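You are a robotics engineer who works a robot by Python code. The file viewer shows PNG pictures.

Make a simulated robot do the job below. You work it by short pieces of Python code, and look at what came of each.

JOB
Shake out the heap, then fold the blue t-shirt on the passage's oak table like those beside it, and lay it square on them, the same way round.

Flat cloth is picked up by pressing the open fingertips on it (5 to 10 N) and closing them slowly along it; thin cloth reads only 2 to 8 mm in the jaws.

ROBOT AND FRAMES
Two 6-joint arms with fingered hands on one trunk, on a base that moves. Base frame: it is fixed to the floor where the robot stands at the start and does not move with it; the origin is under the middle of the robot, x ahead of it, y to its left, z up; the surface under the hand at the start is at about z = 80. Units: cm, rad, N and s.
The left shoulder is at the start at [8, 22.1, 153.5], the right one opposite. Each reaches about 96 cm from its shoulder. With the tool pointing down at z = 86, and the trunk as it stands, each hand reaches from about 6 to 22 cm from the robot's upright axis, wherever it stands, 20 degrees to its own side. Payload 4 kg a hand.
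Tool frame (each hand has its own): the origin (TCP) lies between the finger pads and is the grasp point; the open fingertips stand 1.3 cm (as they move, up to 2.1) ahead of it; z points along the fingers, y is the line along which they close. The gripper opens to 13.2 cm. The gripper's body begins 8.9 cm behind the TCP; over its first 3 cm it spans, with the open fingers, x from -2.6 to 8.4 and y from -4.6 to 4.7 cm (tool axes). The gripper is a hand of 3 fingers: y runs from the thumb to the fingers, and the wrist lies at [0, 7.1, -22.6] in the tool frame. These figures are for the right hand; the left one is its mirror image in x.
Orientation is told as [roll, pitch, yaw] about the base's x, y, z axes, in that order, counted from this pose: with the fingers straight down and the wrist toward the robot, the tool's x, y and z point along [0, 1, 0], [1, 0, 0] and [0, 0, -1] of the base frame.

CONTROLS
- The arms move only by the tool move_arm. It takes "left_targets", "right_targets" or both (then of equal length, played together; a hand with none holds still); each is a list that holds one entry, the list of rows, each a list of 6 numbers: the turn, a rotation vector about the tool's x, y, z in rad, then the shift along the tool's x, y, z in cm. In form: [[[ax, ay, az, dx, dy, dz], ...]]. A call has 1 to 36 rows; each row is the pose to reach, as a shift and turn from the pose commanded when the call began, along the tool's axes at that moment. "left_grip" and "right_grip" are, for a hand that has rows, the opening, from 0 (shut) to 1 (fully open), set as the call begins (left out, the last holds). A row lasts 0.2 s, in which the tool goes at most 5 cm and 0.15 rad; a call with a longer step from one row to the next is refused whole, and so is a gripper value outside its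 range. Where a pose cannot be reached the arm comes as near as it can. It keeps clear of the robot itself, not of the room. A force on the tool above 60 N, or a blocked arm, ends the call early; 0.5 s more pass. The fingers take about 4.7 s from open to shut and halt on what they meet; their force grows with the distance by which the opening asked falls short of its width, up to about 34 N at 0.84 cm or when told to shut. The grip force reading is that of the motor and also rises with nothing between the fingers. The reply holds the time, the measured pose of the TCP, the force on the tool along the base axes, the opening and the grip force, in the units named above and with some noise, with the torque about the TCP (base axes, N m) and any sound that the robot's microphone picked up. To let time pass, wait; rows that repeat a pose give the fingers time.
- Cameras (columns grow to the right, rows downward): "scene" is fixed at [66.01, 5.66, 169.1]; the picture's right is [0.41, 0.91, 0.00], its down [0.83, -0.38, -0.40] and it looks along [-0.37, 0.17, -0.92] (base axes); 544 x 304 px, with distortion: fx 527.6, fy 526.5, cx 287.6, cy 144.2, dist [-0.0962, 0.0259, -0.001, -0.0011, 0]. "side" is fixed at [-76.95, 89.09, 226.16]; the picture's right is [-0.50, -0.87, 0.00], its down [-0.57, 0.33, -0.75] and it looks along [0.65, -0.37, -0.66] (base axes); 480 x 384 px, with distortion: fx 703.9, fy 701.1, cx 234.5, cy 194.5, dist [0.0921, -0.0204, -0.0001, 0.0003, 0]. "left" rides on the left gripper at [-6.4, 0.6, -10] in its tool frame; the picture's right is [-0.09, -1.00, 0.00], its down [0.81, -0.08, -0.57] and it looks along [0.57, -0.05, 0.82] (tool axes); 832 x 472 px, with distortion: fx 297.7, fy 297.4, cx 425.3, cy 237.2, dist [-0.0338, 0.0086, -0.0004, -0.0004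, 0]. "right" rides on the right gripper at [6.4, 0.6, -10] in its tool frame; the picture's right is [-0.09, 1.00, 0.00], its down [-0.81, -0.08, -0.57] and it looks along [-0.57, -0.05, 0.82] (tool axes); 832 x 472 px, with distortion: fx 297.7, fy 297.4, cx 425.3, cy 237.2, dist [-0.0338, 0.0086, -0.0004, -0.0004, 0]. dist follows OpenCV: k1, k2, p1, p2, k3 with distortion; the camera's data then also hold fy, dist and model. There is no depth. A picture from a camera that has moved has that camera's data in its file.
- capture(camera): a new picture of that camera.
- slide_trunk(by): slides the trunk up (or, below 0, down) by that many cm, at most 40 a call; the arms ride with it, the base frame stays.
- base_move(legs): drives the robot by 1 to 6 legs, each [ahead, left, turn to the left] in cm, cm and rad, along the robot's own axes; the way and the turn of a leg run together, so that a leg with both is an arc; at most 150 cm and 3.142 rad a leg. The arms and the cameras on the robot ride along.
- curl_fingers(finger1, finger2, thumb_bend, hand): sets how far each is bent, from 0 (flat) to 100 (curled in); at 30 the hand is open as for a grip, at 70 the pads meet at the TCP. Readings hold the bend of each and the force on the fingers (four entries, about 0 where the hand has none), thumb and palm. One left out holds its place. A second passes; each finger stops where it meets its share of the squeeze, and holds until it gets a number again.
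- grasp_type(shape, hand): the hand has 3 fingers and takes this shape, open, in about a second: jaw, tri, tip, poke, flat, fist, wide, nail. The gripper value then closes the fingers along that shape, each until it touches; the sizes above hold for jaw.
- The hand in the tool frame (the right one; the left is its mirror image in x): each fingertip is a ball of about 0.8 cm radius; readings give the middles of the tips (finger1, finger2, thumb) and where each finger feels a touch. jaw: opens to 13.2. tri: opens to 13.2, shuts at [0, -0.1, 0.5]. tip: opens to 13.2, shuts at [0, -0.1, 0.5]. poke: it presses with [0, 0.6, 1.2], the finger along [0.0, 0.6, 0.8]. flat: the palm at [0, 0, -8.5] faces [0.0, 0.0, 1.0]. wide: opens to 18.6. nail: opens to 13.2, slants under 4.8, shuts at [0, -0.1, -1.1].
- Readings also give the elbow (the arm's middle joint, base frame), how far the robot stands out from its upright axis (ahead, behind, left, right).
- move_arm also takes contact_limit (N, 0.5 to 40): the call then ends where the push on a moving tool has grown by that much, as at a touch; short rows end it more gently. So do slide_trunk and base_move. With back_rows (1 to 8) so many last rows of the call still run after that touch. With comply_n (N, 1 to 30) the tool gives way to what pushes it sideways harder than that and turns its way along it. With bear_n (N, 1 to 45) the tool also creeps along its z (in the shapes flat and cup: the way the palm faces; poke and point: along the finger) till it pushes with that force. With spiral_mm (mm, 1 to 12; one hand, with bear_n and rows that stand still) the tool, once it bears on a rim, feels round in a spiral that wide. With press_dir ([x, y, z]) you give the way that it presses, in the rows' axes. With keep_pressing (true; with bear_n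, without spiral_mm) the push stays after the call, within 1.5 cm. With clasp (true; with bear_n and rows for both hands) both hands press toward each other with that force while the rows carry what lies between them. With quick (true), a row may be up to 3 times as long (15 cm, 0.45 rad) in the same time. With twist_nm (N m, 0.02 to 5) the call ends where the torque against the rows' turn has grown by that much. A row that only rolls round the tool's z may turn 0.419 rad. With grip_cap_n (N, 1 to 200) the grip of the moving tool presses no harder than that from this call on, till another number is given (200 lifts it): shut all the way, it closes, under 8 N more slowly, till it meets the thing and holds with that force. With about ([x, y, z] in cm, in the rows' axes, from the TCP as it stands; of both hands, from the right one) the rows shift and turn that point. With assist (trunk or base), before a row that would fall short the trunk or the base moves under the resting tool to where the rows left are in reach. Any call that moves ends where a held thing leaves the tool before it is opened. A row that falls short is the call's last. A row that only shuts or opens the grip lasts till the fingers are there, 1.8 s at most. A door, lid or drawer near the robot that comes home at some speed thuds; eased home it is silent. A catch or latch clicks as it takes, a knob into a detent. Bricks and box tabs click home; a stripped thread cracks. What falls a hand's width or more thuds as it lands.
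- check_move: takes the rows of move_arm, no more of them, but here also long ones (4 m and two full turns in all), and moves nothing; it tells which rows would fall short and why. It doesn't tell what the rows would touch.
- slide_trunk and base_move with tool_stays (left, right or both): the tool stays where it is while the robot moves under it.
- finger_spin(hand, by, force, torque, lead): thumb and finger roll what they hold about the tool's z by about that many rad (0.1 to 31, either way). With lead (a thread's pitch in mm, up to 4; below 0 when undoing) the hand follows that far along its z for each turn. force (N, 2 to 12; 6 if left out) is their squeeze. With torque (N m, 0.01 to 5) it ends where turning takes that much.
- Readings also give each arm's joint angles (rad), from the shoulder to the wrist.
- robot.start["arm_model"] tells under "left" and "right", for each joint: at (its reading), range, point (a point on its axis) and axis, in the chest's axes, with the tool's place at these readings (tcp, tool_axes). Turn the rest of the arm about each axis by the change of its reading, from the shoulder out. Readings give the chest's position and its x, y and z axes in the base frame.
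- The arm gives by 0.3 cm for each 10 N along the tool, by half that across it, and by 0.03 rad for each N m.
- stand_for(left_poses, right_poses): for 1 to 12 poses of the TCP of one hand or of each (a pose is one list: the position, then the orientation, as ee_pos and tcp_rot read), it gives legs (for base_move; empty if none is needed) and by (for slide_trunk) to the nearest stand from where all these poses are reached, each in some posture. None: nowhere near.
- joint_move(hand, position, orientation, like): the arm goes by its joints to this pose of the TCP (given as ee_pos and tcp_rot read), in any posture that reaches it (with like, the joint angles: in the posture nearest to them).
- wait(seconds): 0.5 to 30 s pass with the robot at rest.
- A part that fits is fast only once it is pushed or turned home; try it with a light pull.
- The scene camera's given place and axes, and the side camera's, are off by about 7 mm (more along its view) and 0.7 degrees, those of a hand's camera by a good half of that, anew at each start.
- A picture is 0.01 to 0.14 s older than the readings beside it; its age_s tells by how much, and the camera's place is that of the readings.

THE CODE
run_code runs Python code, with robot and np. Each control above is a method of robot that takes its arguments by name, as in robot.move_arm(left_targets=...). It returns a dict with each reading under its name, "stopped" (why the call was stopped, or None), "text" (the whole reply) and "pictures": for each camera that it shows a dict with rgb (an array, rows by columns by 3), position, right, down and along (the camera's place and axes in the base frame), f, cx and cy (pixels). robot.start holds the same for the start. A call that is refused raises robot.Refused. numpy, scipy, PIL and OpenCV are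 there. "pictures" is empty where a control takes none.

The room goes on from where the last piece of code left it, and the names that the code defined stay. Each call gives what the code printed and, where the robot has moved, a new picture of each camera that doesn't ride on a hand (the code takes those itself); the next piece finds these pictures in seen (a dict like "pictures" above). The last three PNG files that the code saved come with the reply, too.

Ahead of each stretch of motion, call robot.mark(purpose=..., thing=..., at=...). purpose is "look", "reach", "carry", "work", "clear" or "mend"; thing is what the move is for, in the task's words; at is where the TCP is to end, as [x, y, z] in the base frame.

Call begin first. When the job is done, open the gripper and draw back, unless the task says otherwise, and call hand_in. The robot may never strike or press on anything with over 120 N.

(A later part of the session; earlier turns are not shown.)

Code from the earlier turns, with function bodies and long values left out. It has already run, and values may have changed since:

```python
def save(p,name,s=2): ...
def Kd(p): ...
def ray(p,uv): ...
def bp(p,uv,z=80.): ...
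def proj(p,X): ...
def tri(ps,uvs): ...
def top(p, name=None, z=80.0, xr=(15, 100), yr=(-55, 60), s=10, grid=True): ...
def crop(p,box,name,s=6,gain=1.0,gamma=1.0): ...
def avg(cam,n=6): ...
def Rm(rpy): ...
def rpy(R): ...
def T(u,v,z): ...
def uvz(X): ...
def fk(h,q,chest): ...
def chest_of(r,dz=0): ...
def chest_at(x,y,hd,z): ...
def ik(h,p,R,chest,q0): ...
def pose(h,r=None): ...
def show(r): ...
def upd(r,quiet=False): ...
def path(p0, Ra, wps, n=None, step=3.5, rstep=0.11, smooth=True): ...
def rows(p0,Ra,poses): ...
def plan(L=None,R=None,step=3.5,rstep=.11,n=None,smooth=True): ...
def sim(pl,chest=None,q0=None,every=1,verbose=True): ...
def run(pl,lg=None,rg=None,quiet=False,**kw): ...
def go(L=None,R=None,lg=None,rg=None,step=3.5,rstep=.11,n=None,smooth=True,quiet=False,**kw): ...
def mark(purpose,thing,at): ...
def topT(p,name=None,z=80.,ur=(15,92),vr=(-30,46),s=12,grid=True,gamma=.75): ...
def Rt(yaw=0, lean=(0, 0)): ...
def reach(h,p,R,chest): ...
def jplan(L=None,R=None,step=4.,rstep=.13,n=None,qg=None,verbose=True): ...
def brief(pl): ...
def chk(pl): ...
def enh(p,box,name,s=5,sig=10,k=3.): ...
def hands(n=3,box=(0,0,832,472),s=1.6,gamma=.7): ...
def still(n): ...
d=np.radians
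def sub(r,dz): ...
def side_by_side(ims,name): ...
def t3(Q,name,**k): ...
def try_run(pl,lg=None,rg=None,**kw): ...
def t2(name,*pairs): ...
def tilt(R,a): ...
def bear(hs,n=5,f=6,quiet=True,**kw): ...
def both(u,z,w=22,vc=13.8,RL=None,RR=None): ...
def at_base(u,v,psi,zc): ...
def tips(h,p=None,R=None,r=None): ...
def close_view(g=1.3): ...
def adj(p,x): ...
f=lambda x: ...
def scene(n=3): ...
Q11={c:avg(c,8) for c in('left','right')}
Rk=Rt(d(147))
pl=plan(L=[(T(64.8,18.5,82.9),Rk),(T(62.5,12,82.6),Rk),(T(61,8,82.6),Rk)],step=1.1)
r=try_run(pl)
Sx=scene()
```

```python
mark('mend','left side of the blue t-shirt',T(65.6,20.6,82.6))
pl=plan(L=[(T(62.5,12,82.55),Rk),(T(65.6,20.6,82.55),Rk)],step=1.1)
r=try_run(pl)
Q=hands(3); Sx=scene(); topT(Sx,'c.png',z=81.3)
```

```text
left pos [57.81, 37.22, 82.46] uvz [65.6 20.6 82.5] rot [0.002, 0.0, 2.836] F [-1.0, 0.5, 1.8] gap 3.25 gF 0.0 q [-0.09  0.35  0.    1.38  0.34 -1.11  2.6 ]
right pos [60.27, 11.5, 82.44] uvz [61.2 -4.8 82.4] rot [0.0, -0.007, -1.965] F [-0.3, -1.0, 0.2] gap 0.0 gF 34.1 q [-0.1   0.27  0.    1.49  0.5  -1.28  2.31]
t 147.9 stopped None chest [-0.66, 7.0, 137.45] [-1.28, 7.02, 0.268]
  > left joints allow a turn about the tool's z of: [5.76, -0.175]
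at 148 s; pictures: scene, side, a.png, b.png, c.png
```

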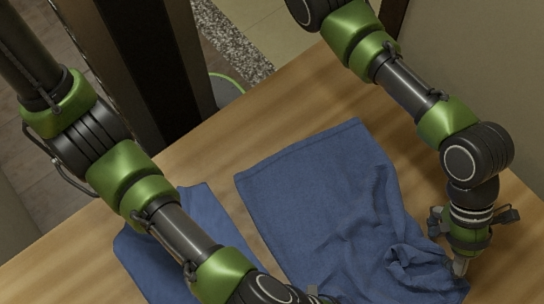

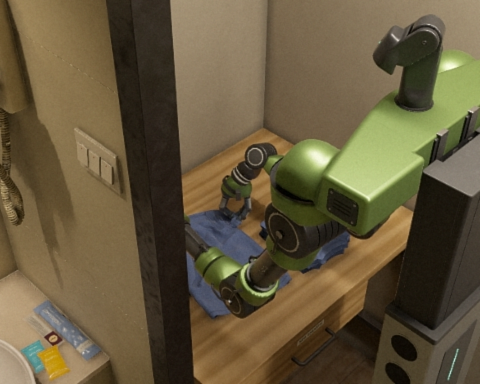

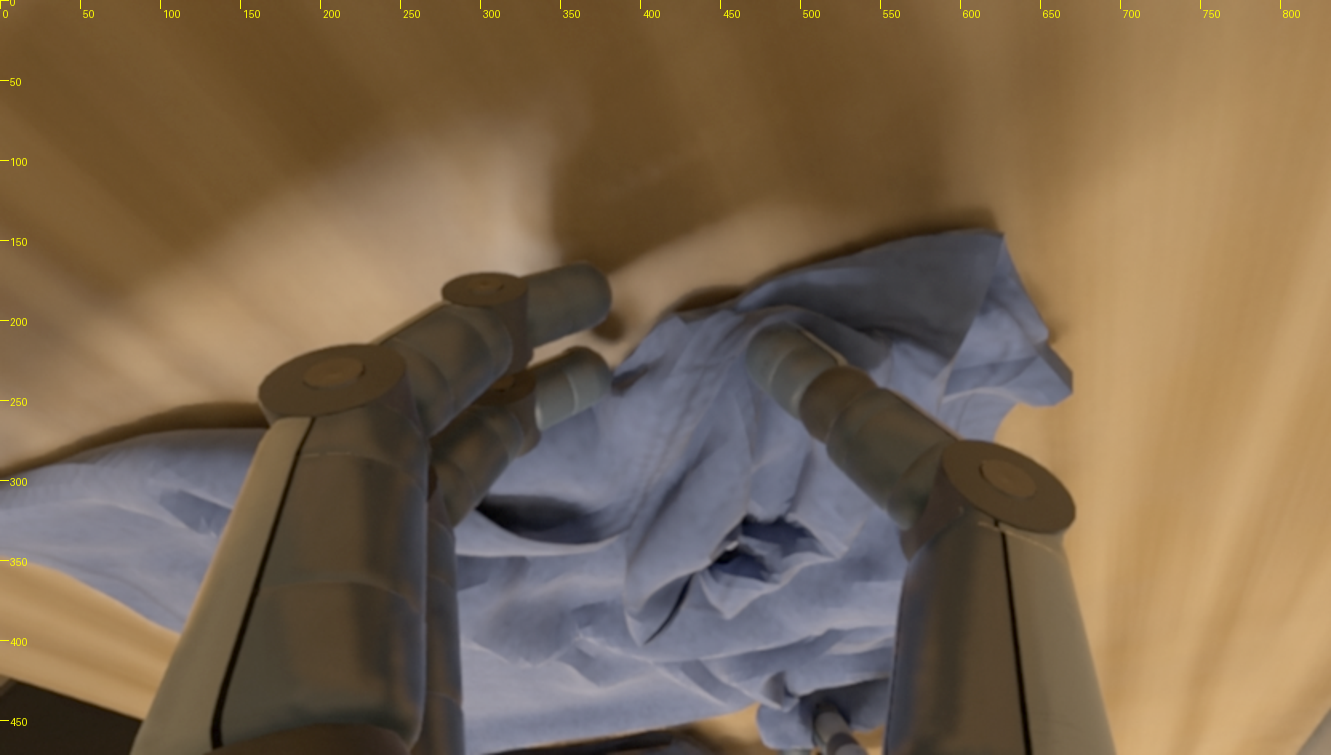

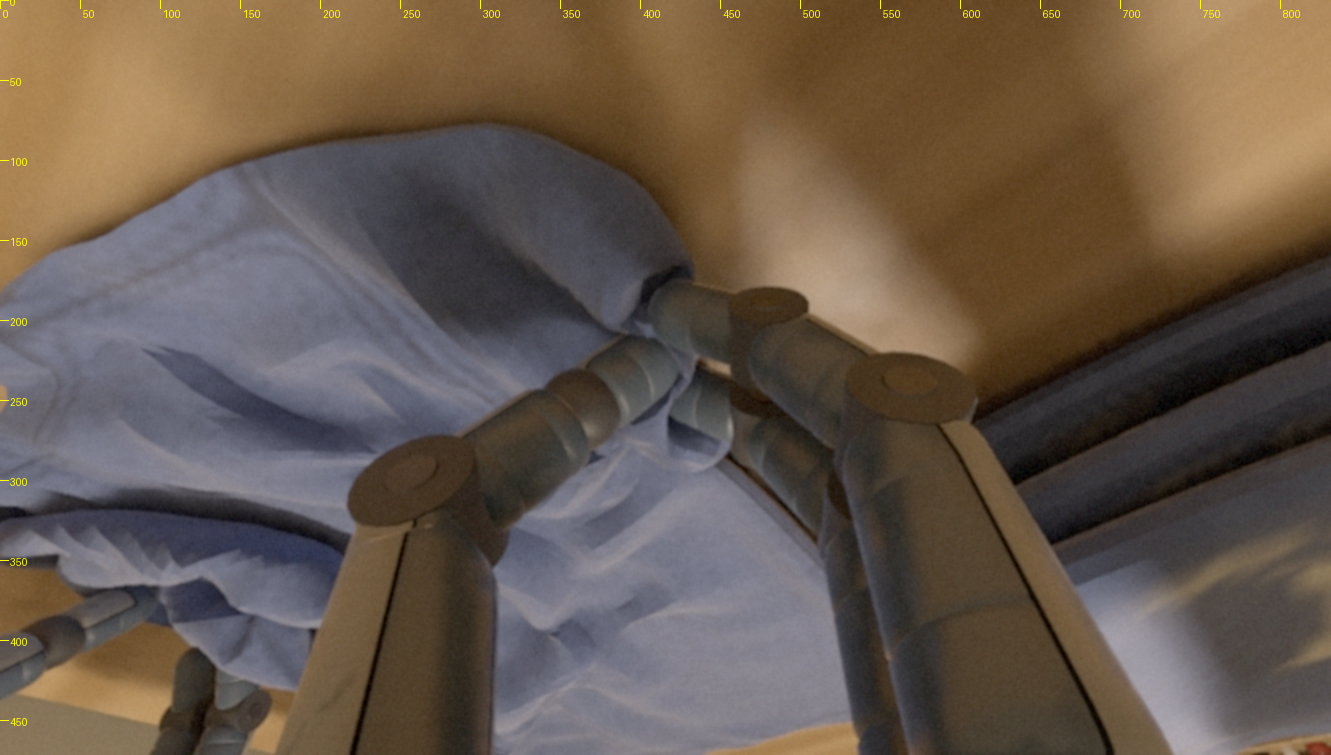

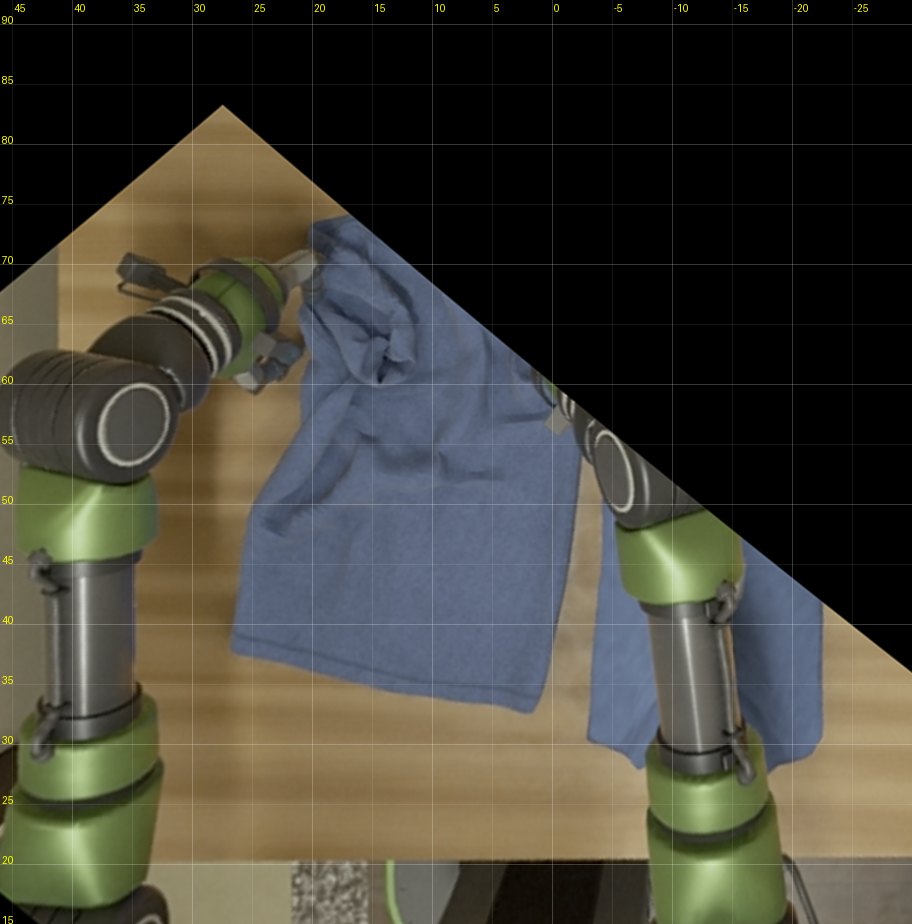

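```python
mark('clear','blue t-shirt',T(71,27,93))
r=try_run(plan(L=[(T(65.6,20.8,86),Rk),(T(69,26,92),Rt(d(135),(.1,0))),(T(72,27.5,93),Rt(d(130),(.15,0)))],step=3),lg=.4,quiet=True)
print(r['stopped'],uvz(r['left_ee_pos']))
Q=hands(4); topT(Q['left'],'c.png',z=81.3,ur=(30,80),vr=(-10,32),s=22,gamma=.7)
```

```text
None [72.  27.5 93. ]
at 150 s; pictures: scene, side, a.png, b.png, c.png
```

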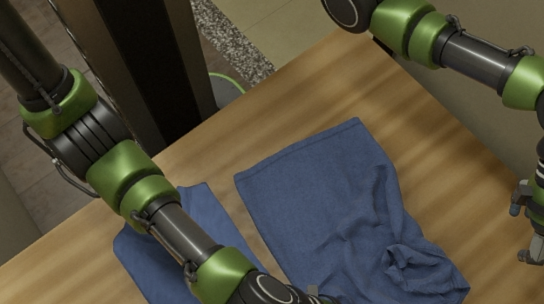

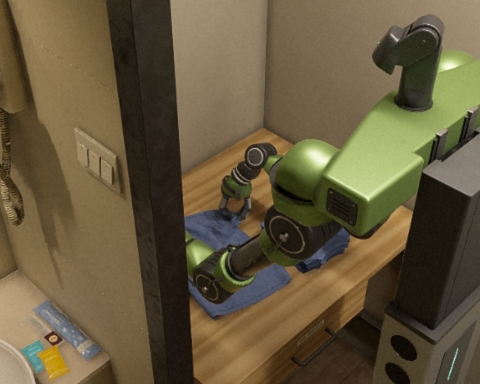

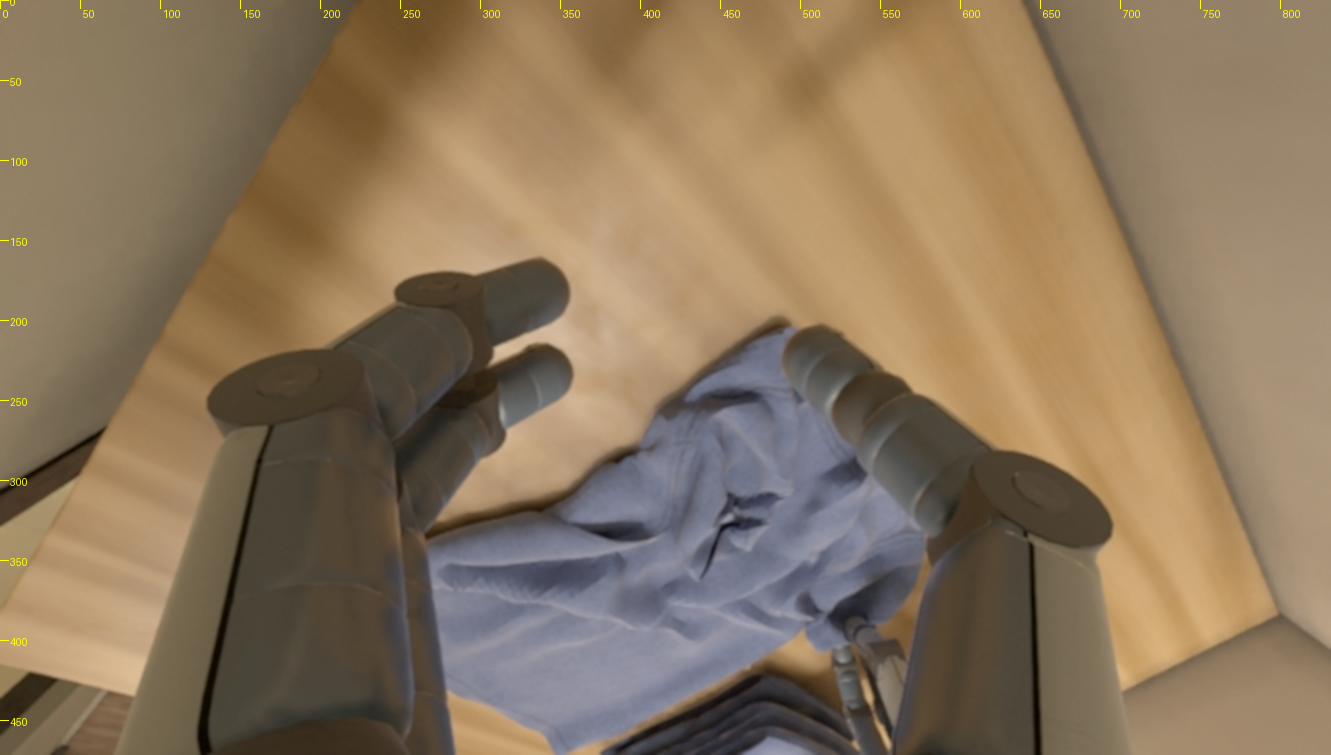

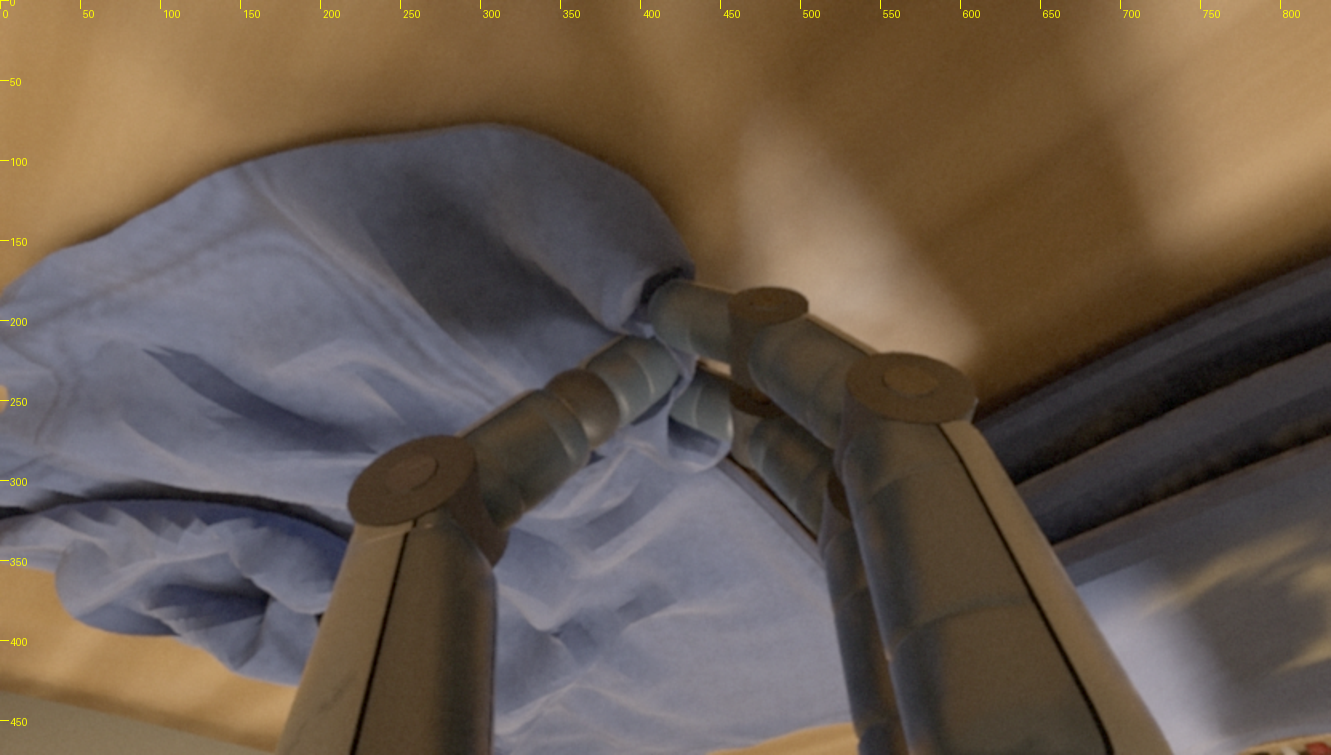

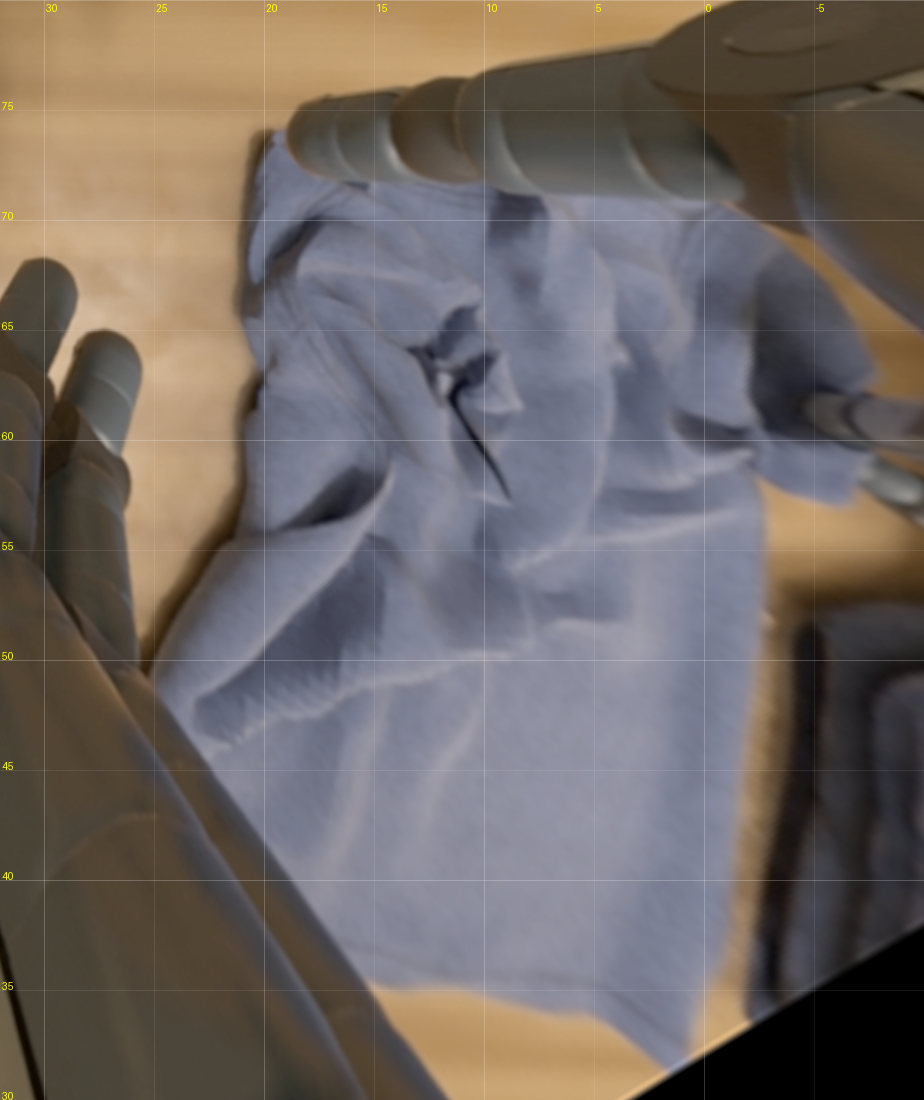

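```python
pl=plan(R=[(T(61.3,-2,88),Rt(d(-120),(.05,0))),(T(61,4,91),Rt(d(-107),(.12,0))),(T(60.3,9.5,88.8),Rt(d(-97),(.18,.1))),(T(59.8,12.3,85.5),Rt(d(-92),(.2,.2)))],step=2,rstep=.09)
N=len(pl['right']); pl['left']=plan(L=[(T(76,25.5,93),Rt(d(128),(.15,0)))],n=N)['left']
sim(pl)
mark('work','right side of the blue t-shirt',T(59.8,12.3,85.5))
r=try_run(pl,lg=.6)
if r:
    Q=hands(4); topT(Q['left'],'c.png',z=81.5,ur=(45,80),vr=(-8,28),s=26,gamma=.7)
```

```text
right maxerr 0.00 last 0.00 jump 0.08 q [-0.33  0.31  0.    1.46  0.79 -1.28  1.83] elbow zmin 102.6 v -13.7 -10.3 wrist u max 56.9 v -9.9 0.9 zmin 105.7
left maxerr 0.00 last 0.00 jump 0.04 q [ 0.04  0.65  0.    1.18  0.58 -1.27  2.14] elbow zmin 107.2 v 29.9 30.5 wrist u max 68.3 v 31.1 32.9 zmin 114.6
left pos [66.54, 44.67, 93.01] uvz [76.  25.5 93. ] rot [-0.119, 0.091, 2.489] F [-1.4, 2.0, 1.0] gap 7.98 gF 0.1 q [ 0.04  0.63  0.    1.21  0.58 -1.28  2.14]
right pos [54.4, 27.63, 85.54] uvz [59.8 12.3 85.5] rot [0.192, 0.209, -1.32] F [0.3, -0.5, 0.1] gap 0.0 gF 33.9 q [-0.33  0.3   0.    1.48  0.8  -1.29  1.83]
t 153.1 stopped None chest [-0.64, 7.06, 137.45] [-1.28, 7.02, 0.268]
  > left joints allow a turn about the tool's z of: [1.571, -0.698]
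  > right joints allow a turn about the tool's z of: [0.873, -1.396]
at 153 s; pictures: scene, side, a.png, b.png, c.png
```

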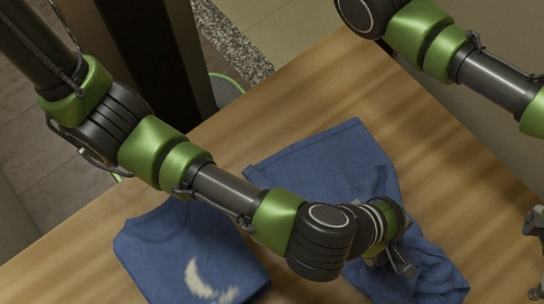

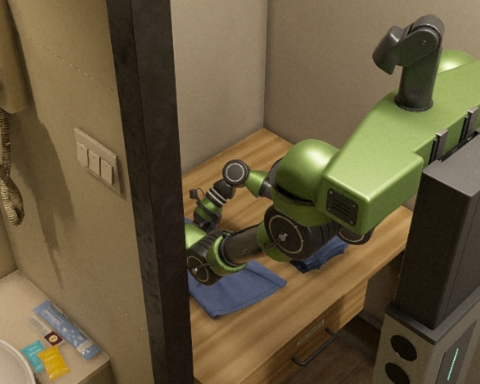

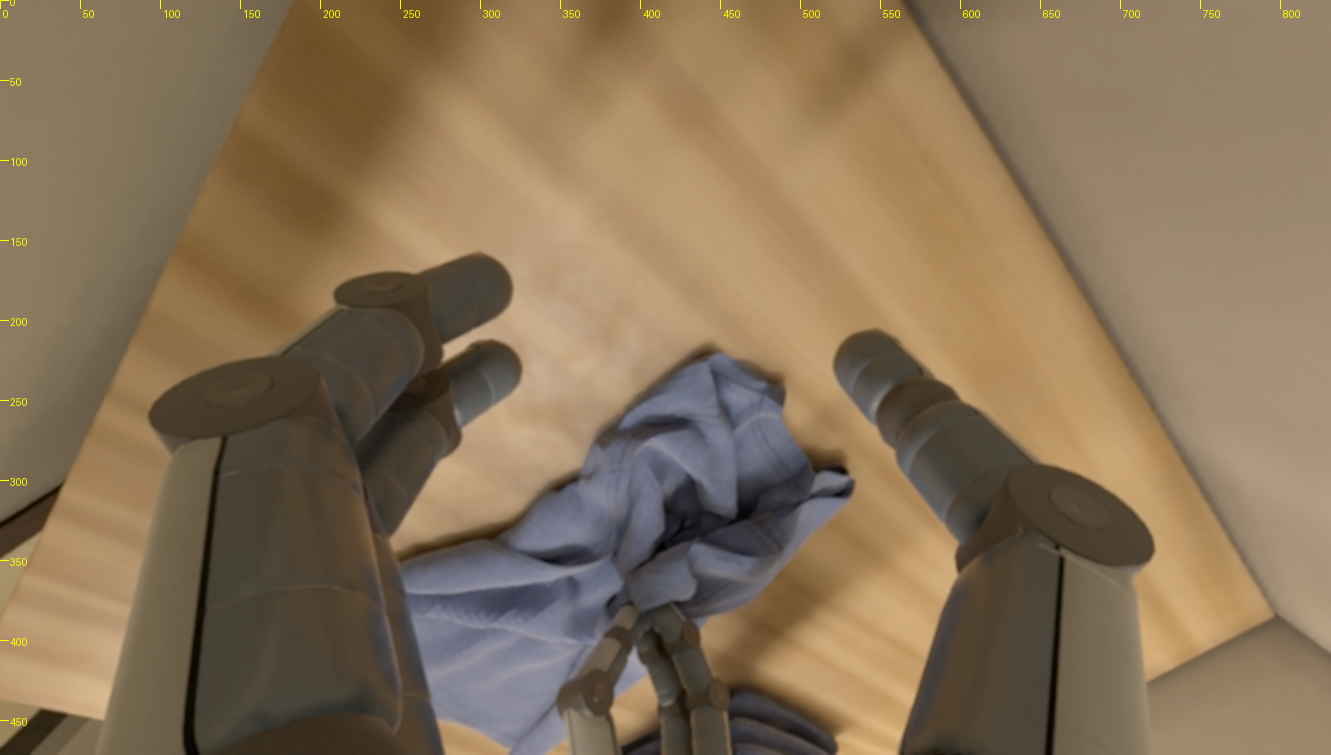

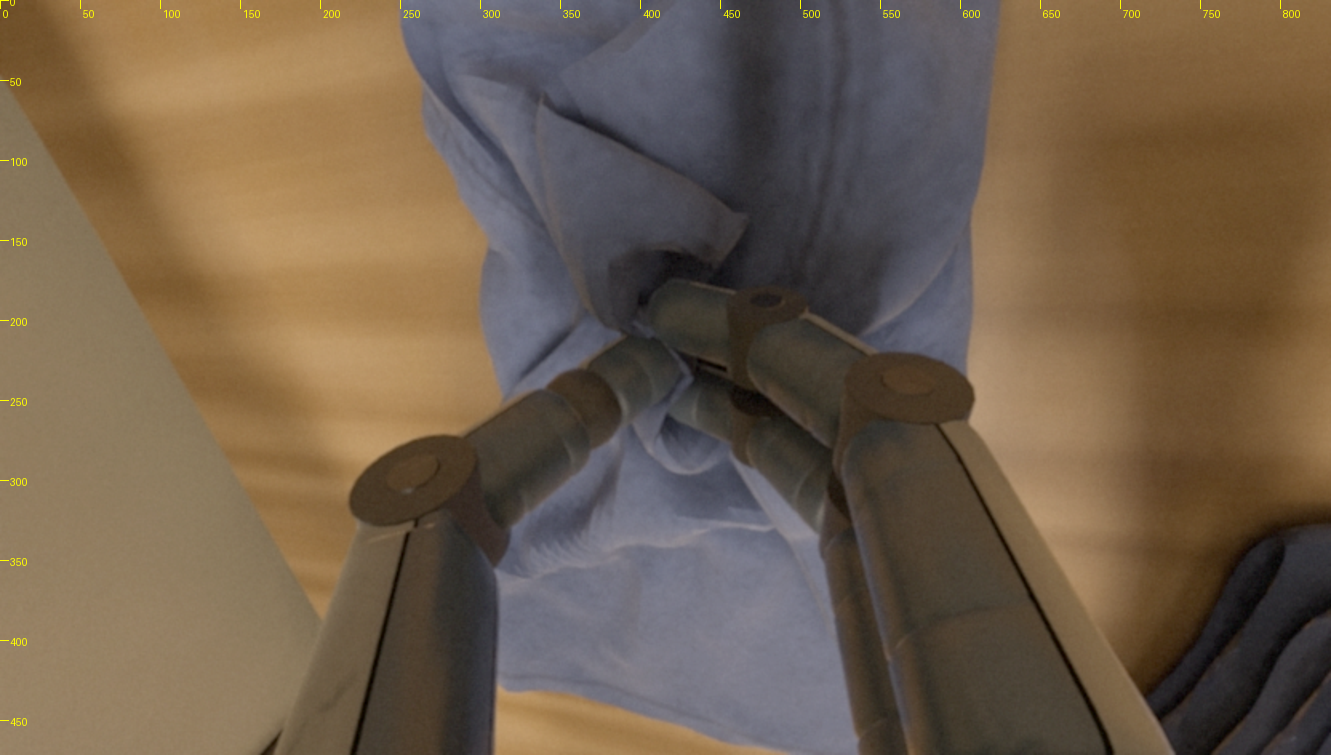

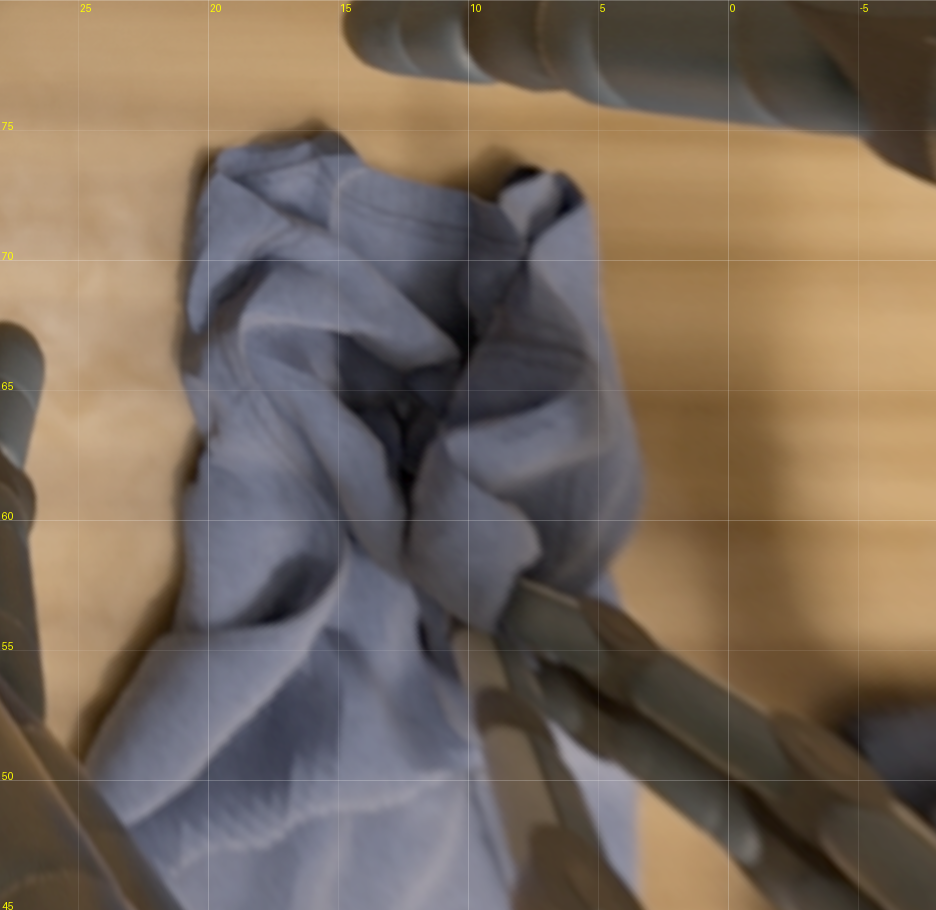

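```python
mark('mend','blue t-shirt',T(62,-5.5,83.5))
pl=plan(R=[(T(60.5,8,89),Rt(d(-100),(.15,.1))),(T(61,2,90.5),Rt(d(-110),(.1,.1))),(T(61.8,-3.5,87),Rt(d(-120),(.05,.25))),(T(62,-5.8,83.5),Rt(d(-125),(0,.35)))],step=2.4,rstep=.1)
N=len(pl['right']); pl['left']=plan(L=[(T(58,27,92),Rt(d(135),(.05,0)))],n=N)['left']
r=try_run(pl,quiet=True); print(r['stopped'])
r=upd(robot.move_arm(right_targets=still(1),right_grip=.25),True)
mark('mend','hem of the blue t-shirt',T(38,26,96))
r=upd(robot.slide_trunk(by=12),True); print(r['stopped'],uvz(r['right_ee_pos']))
pl=plan(L=[(T(39,27,92),Rt(d(140)))],R=[(T(48,-1,95),Rt(d(-120))),(T(35,2,92),Rt(d(-120)))],step=3.2); sim(pl)
r=try_run(pl,lg=.36,rg=.36)
if r:
    Q=hands(4); Sx=scene()
    side_by_side([topT(Q['left'],None,z=80.8,ur=(26,46),vr=(14,34),s=32,gamma=.65),topT(Q['right'],None,z=80.8,ur=(24,44),vr=(-8,12),s=32,gamma=.6)],'c.png')
```

```text
None
None [62.  -5.8 95.5]
left maxerr 0.00 last 0.00 jump 0.06 q [ 0.11 -0.35  0.    2.08  0.51 -1.24  2.29] elbow zmin 111.9 v 27.9 29.6 wrist u max 49.9 v 31.6 31.8 zmin 114.6
right maxerr 0.00 last 0.00 jump 0.11 q [-0.45 -0.34  0.    2.07  0.4  -1.15  2.49] elbow zmin 111.8 v -19.2 -14.5 wrist u max 55.3 v -16.6 -4.1 zmin 114.6
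left pos [30.47, 36.31, 92.08] uvz [39.  27.  92.1] rot [0.003, -0.002, 2.714] F [-0.2, 1.1, 1.8] gap 4.82 gF 0.1 q [ 0.1  -0.36  0.    2.09  0.51 -1.24  2.3 ]
right pos [33.22, 11.06, 92.08] uvz [35.   1.9 92.1] rot [0.004, 0.003, -1.822] F [0.4, -0.6, 0.0] gap 4.7 gF 0.0 q [-0.45 -0.35  0.    2.08  0.41 -1.15  2.48]
t 161.4 stopped None chest [-0.95, 6.91, 149.48] [-1.28, 7.01, 0.268]
  > left joints allow a turn about the tool's z of: [1.047, -0.524]
  > right joints allow a turn about the tool's z of: [0.349, -1.222]
at 161 s; pictures: scene, side, a.png, b.png, c.png
```

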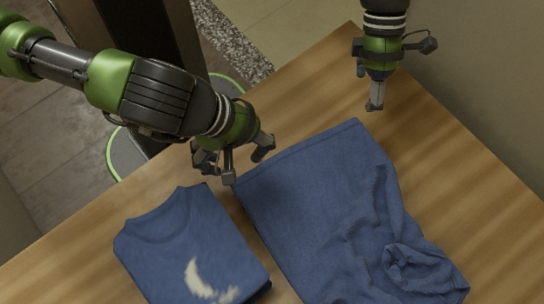

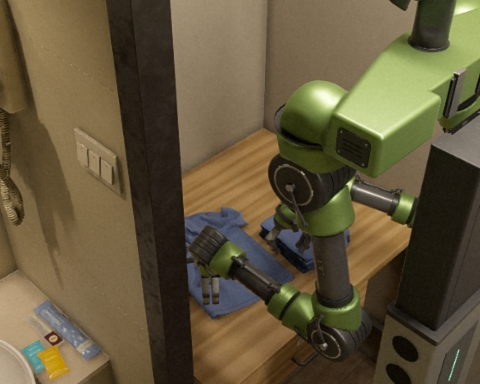

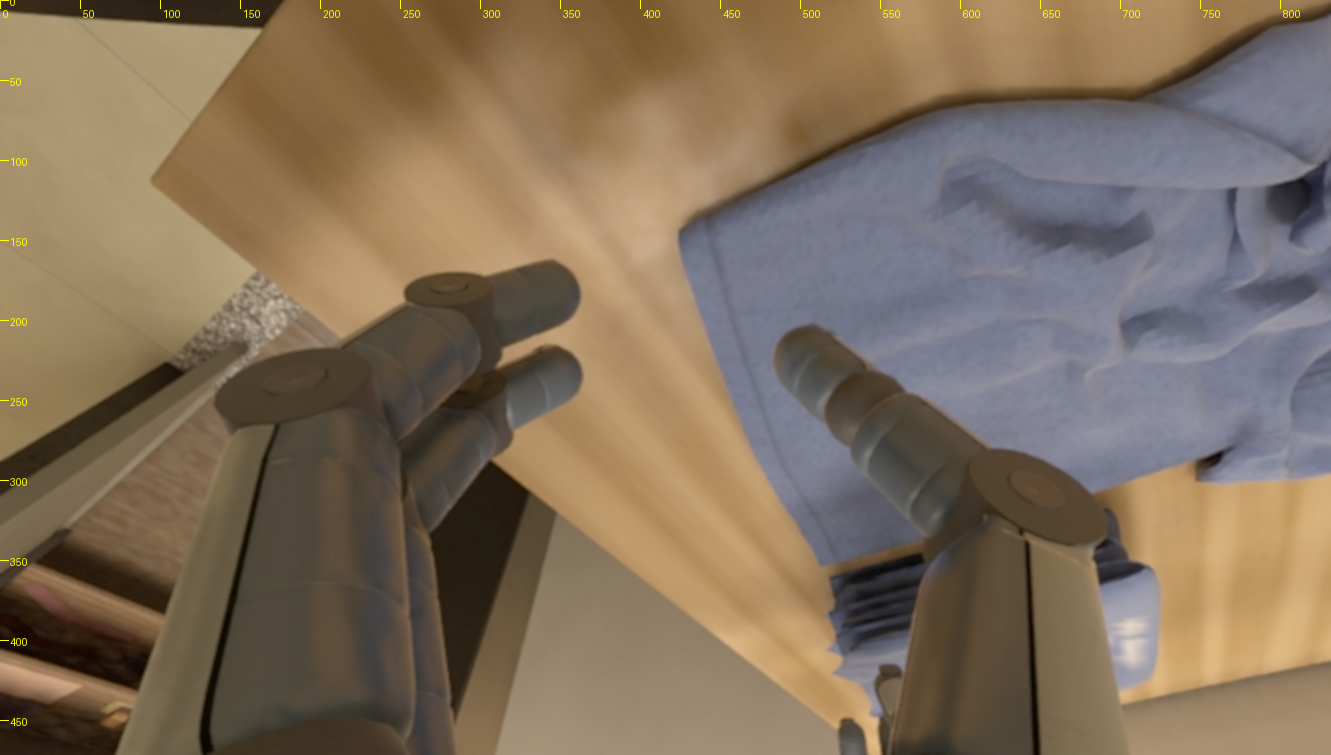

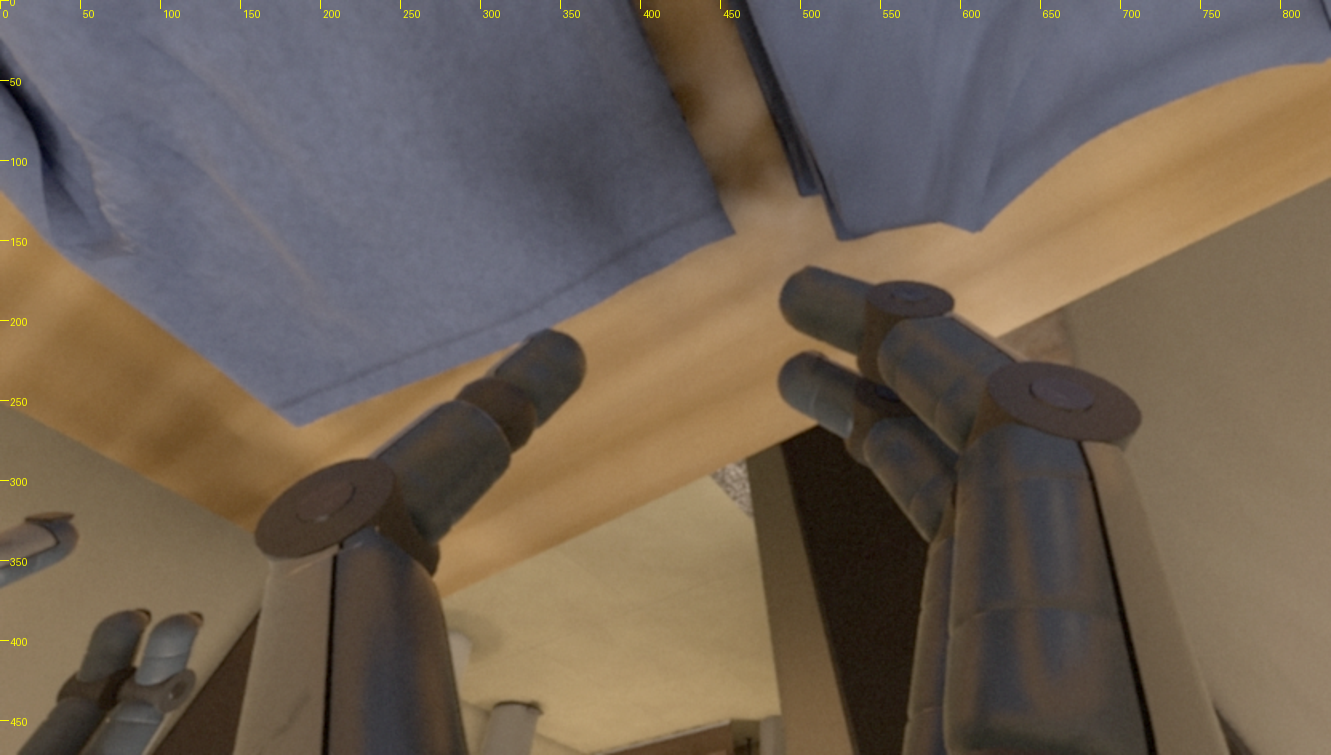

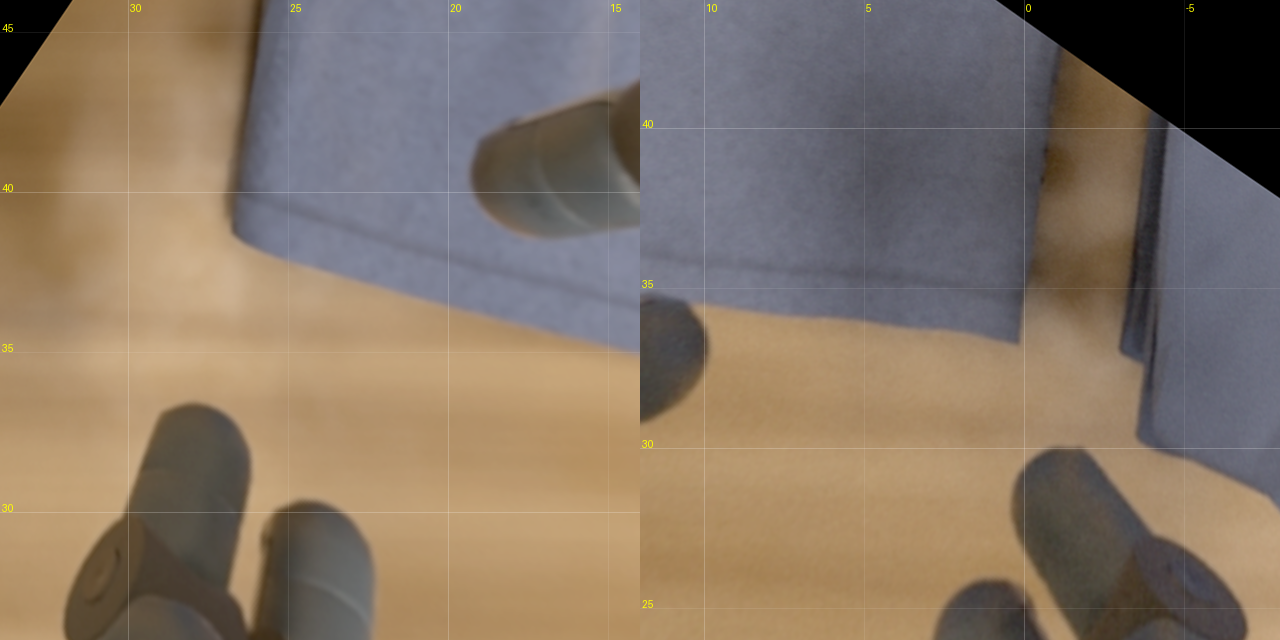

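```python
RLh=Rt(d(145)); RRh=Rt(d(-133))
mark('mend','hem of the blue t-shirt',T(38.2,25.7,81.6))
pl=plan(L=[(T(38.3,25.8,85),RLh),(T(38.2,25.7,81.85),RLh)],R=[(T(33.9,3.6,87.5),RRh),(T(33.9,3.3,81.85),RRh)],step=2); sim(pl)
r=try_run(pl,lg=.32,rg=.32,quiet=True)
r=bear(['left','right'],5,6); print(r['left_ee_pos'][2],r['left_force'],r['right_ee_pos'][2],r['right_force'])
Q=hands(3)
```

```text
left maxerr 0.00 last 0.00 jump 0.06 q [ 0.04 -0.35  0.    1.78  0.51 -0.91  2.28] elbow zmin 113.0 v 28.1 28.6 wrist u max 33.3 v 29.8 31.0 zmin 104.4
right maxerr 0.00 last 0.00 jump 0.13 q [-0.58 -0.34  0.    1.77  0.23 -0.76  2.79] elbow zmin 112.8 v -20.5 -19.8 wrist u max 30.4 v -3.1 -1.6 zmin 104.4
81.7 [-1.4, 2.0, 5.6] 81.54 [-0.6, -0.6, 7.4]
at 165 s; pictures: scene, side, a.png, b.png
```

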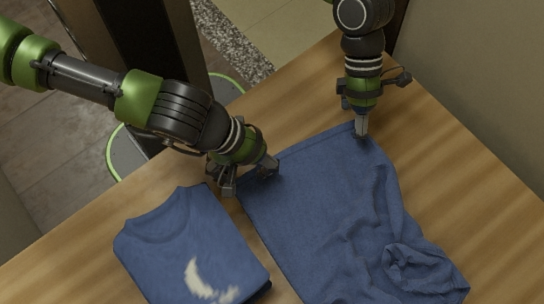

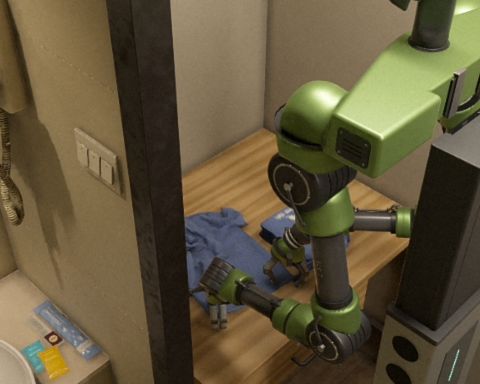

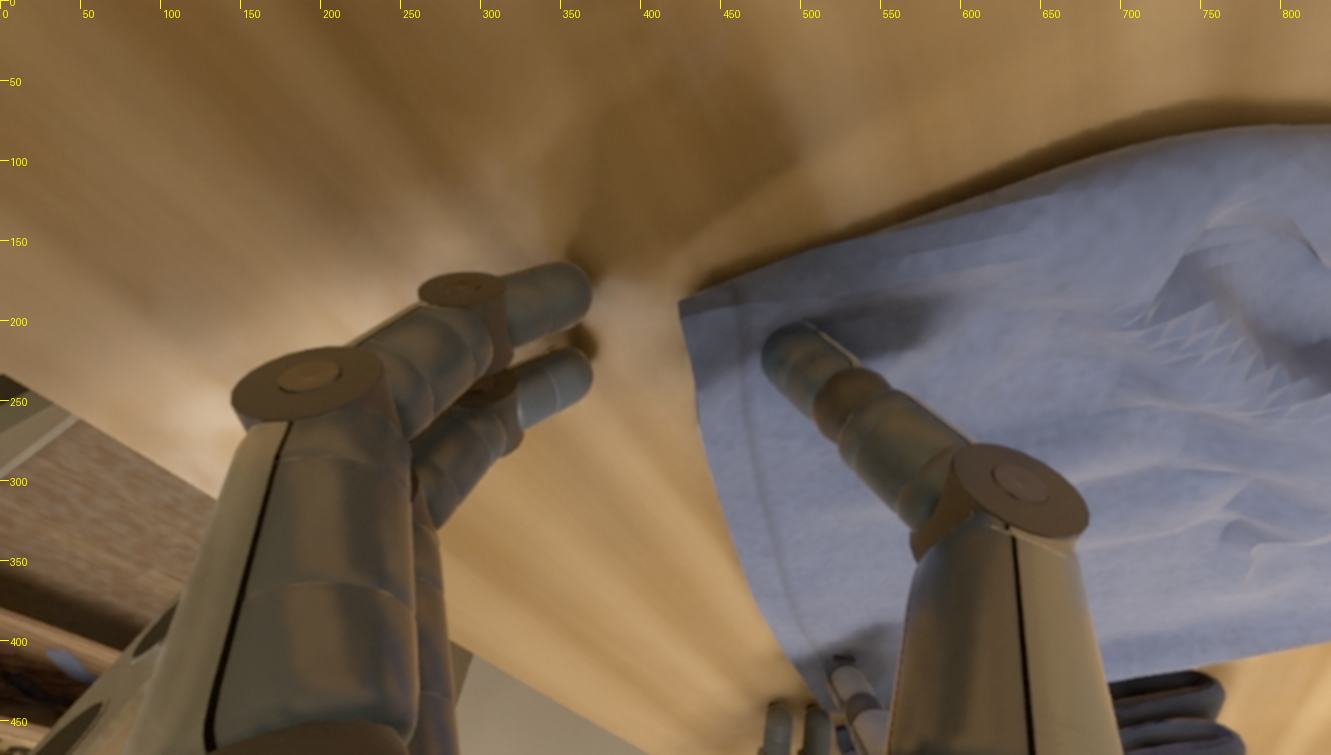

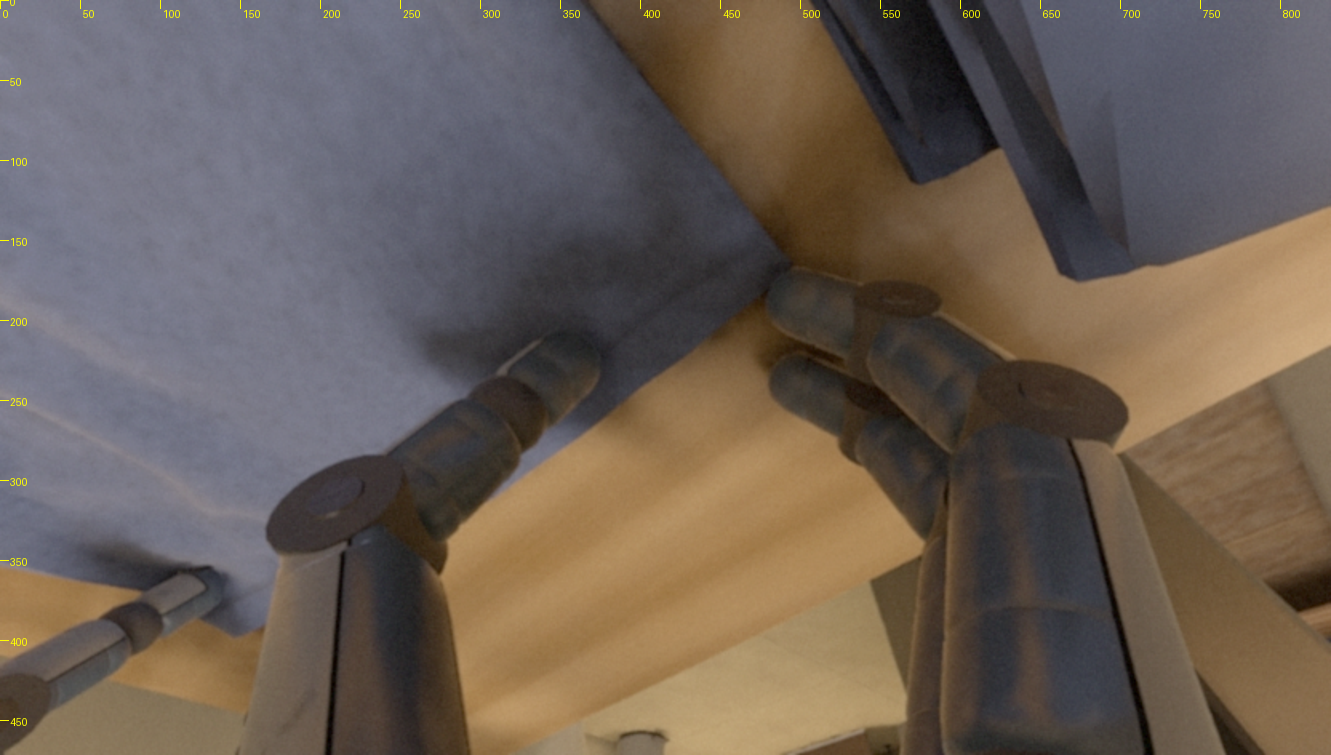

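```python
r=bear(['left','right'],2,6,quiet=True,left_grip=0,right_grip=0,grip_cap_n=18)
print(r['left_grasp_force'],r['right_grasp_force'],r['left_fingertips'],r['right_fingertips'])
mark('mend','blue t-shirt',T(41,27,96))
r=upd(robot.slide_trunk(by=8))
Q=hands(3)
```

```text
18.0 17.7 [[-1.11, 0.48, 0.52], [1.19, 0.4, 0.5], [0.0, -0.64, 0.41]] [[1.15, -0.26, 0.42], [-1.25, -0.39, 0.21], [-0.02, -1.4, 0.19]]
left pos [30.2, 34.85, 89.54] uvz [38.3 25.6 89.5] rot [-0.002, 0.003, 2.794] F [-0.1, 0.3, 1.1] gap 0.0 gF 17.9 q [ 0.03 -0.36  0.    1.78  0.52 -0.89  2.27]
right pos [31.79, 12.15, 89.14] uvz [33.9  3.3 89.1] rot [-0.002, -0.003, -2.054] F [-0.7, 0.2, -0.6] gap 0.28 gF 18.0 q [-0.58 -0.34  0.    1.75  0.22 -0.74  2.79]
t 169.4 stopped None chest [-0.92, 6.94, 157.46] [-1.28, 7.02, 0.268]
at 169 s; pictures: scene, side, a.png, b.png
```

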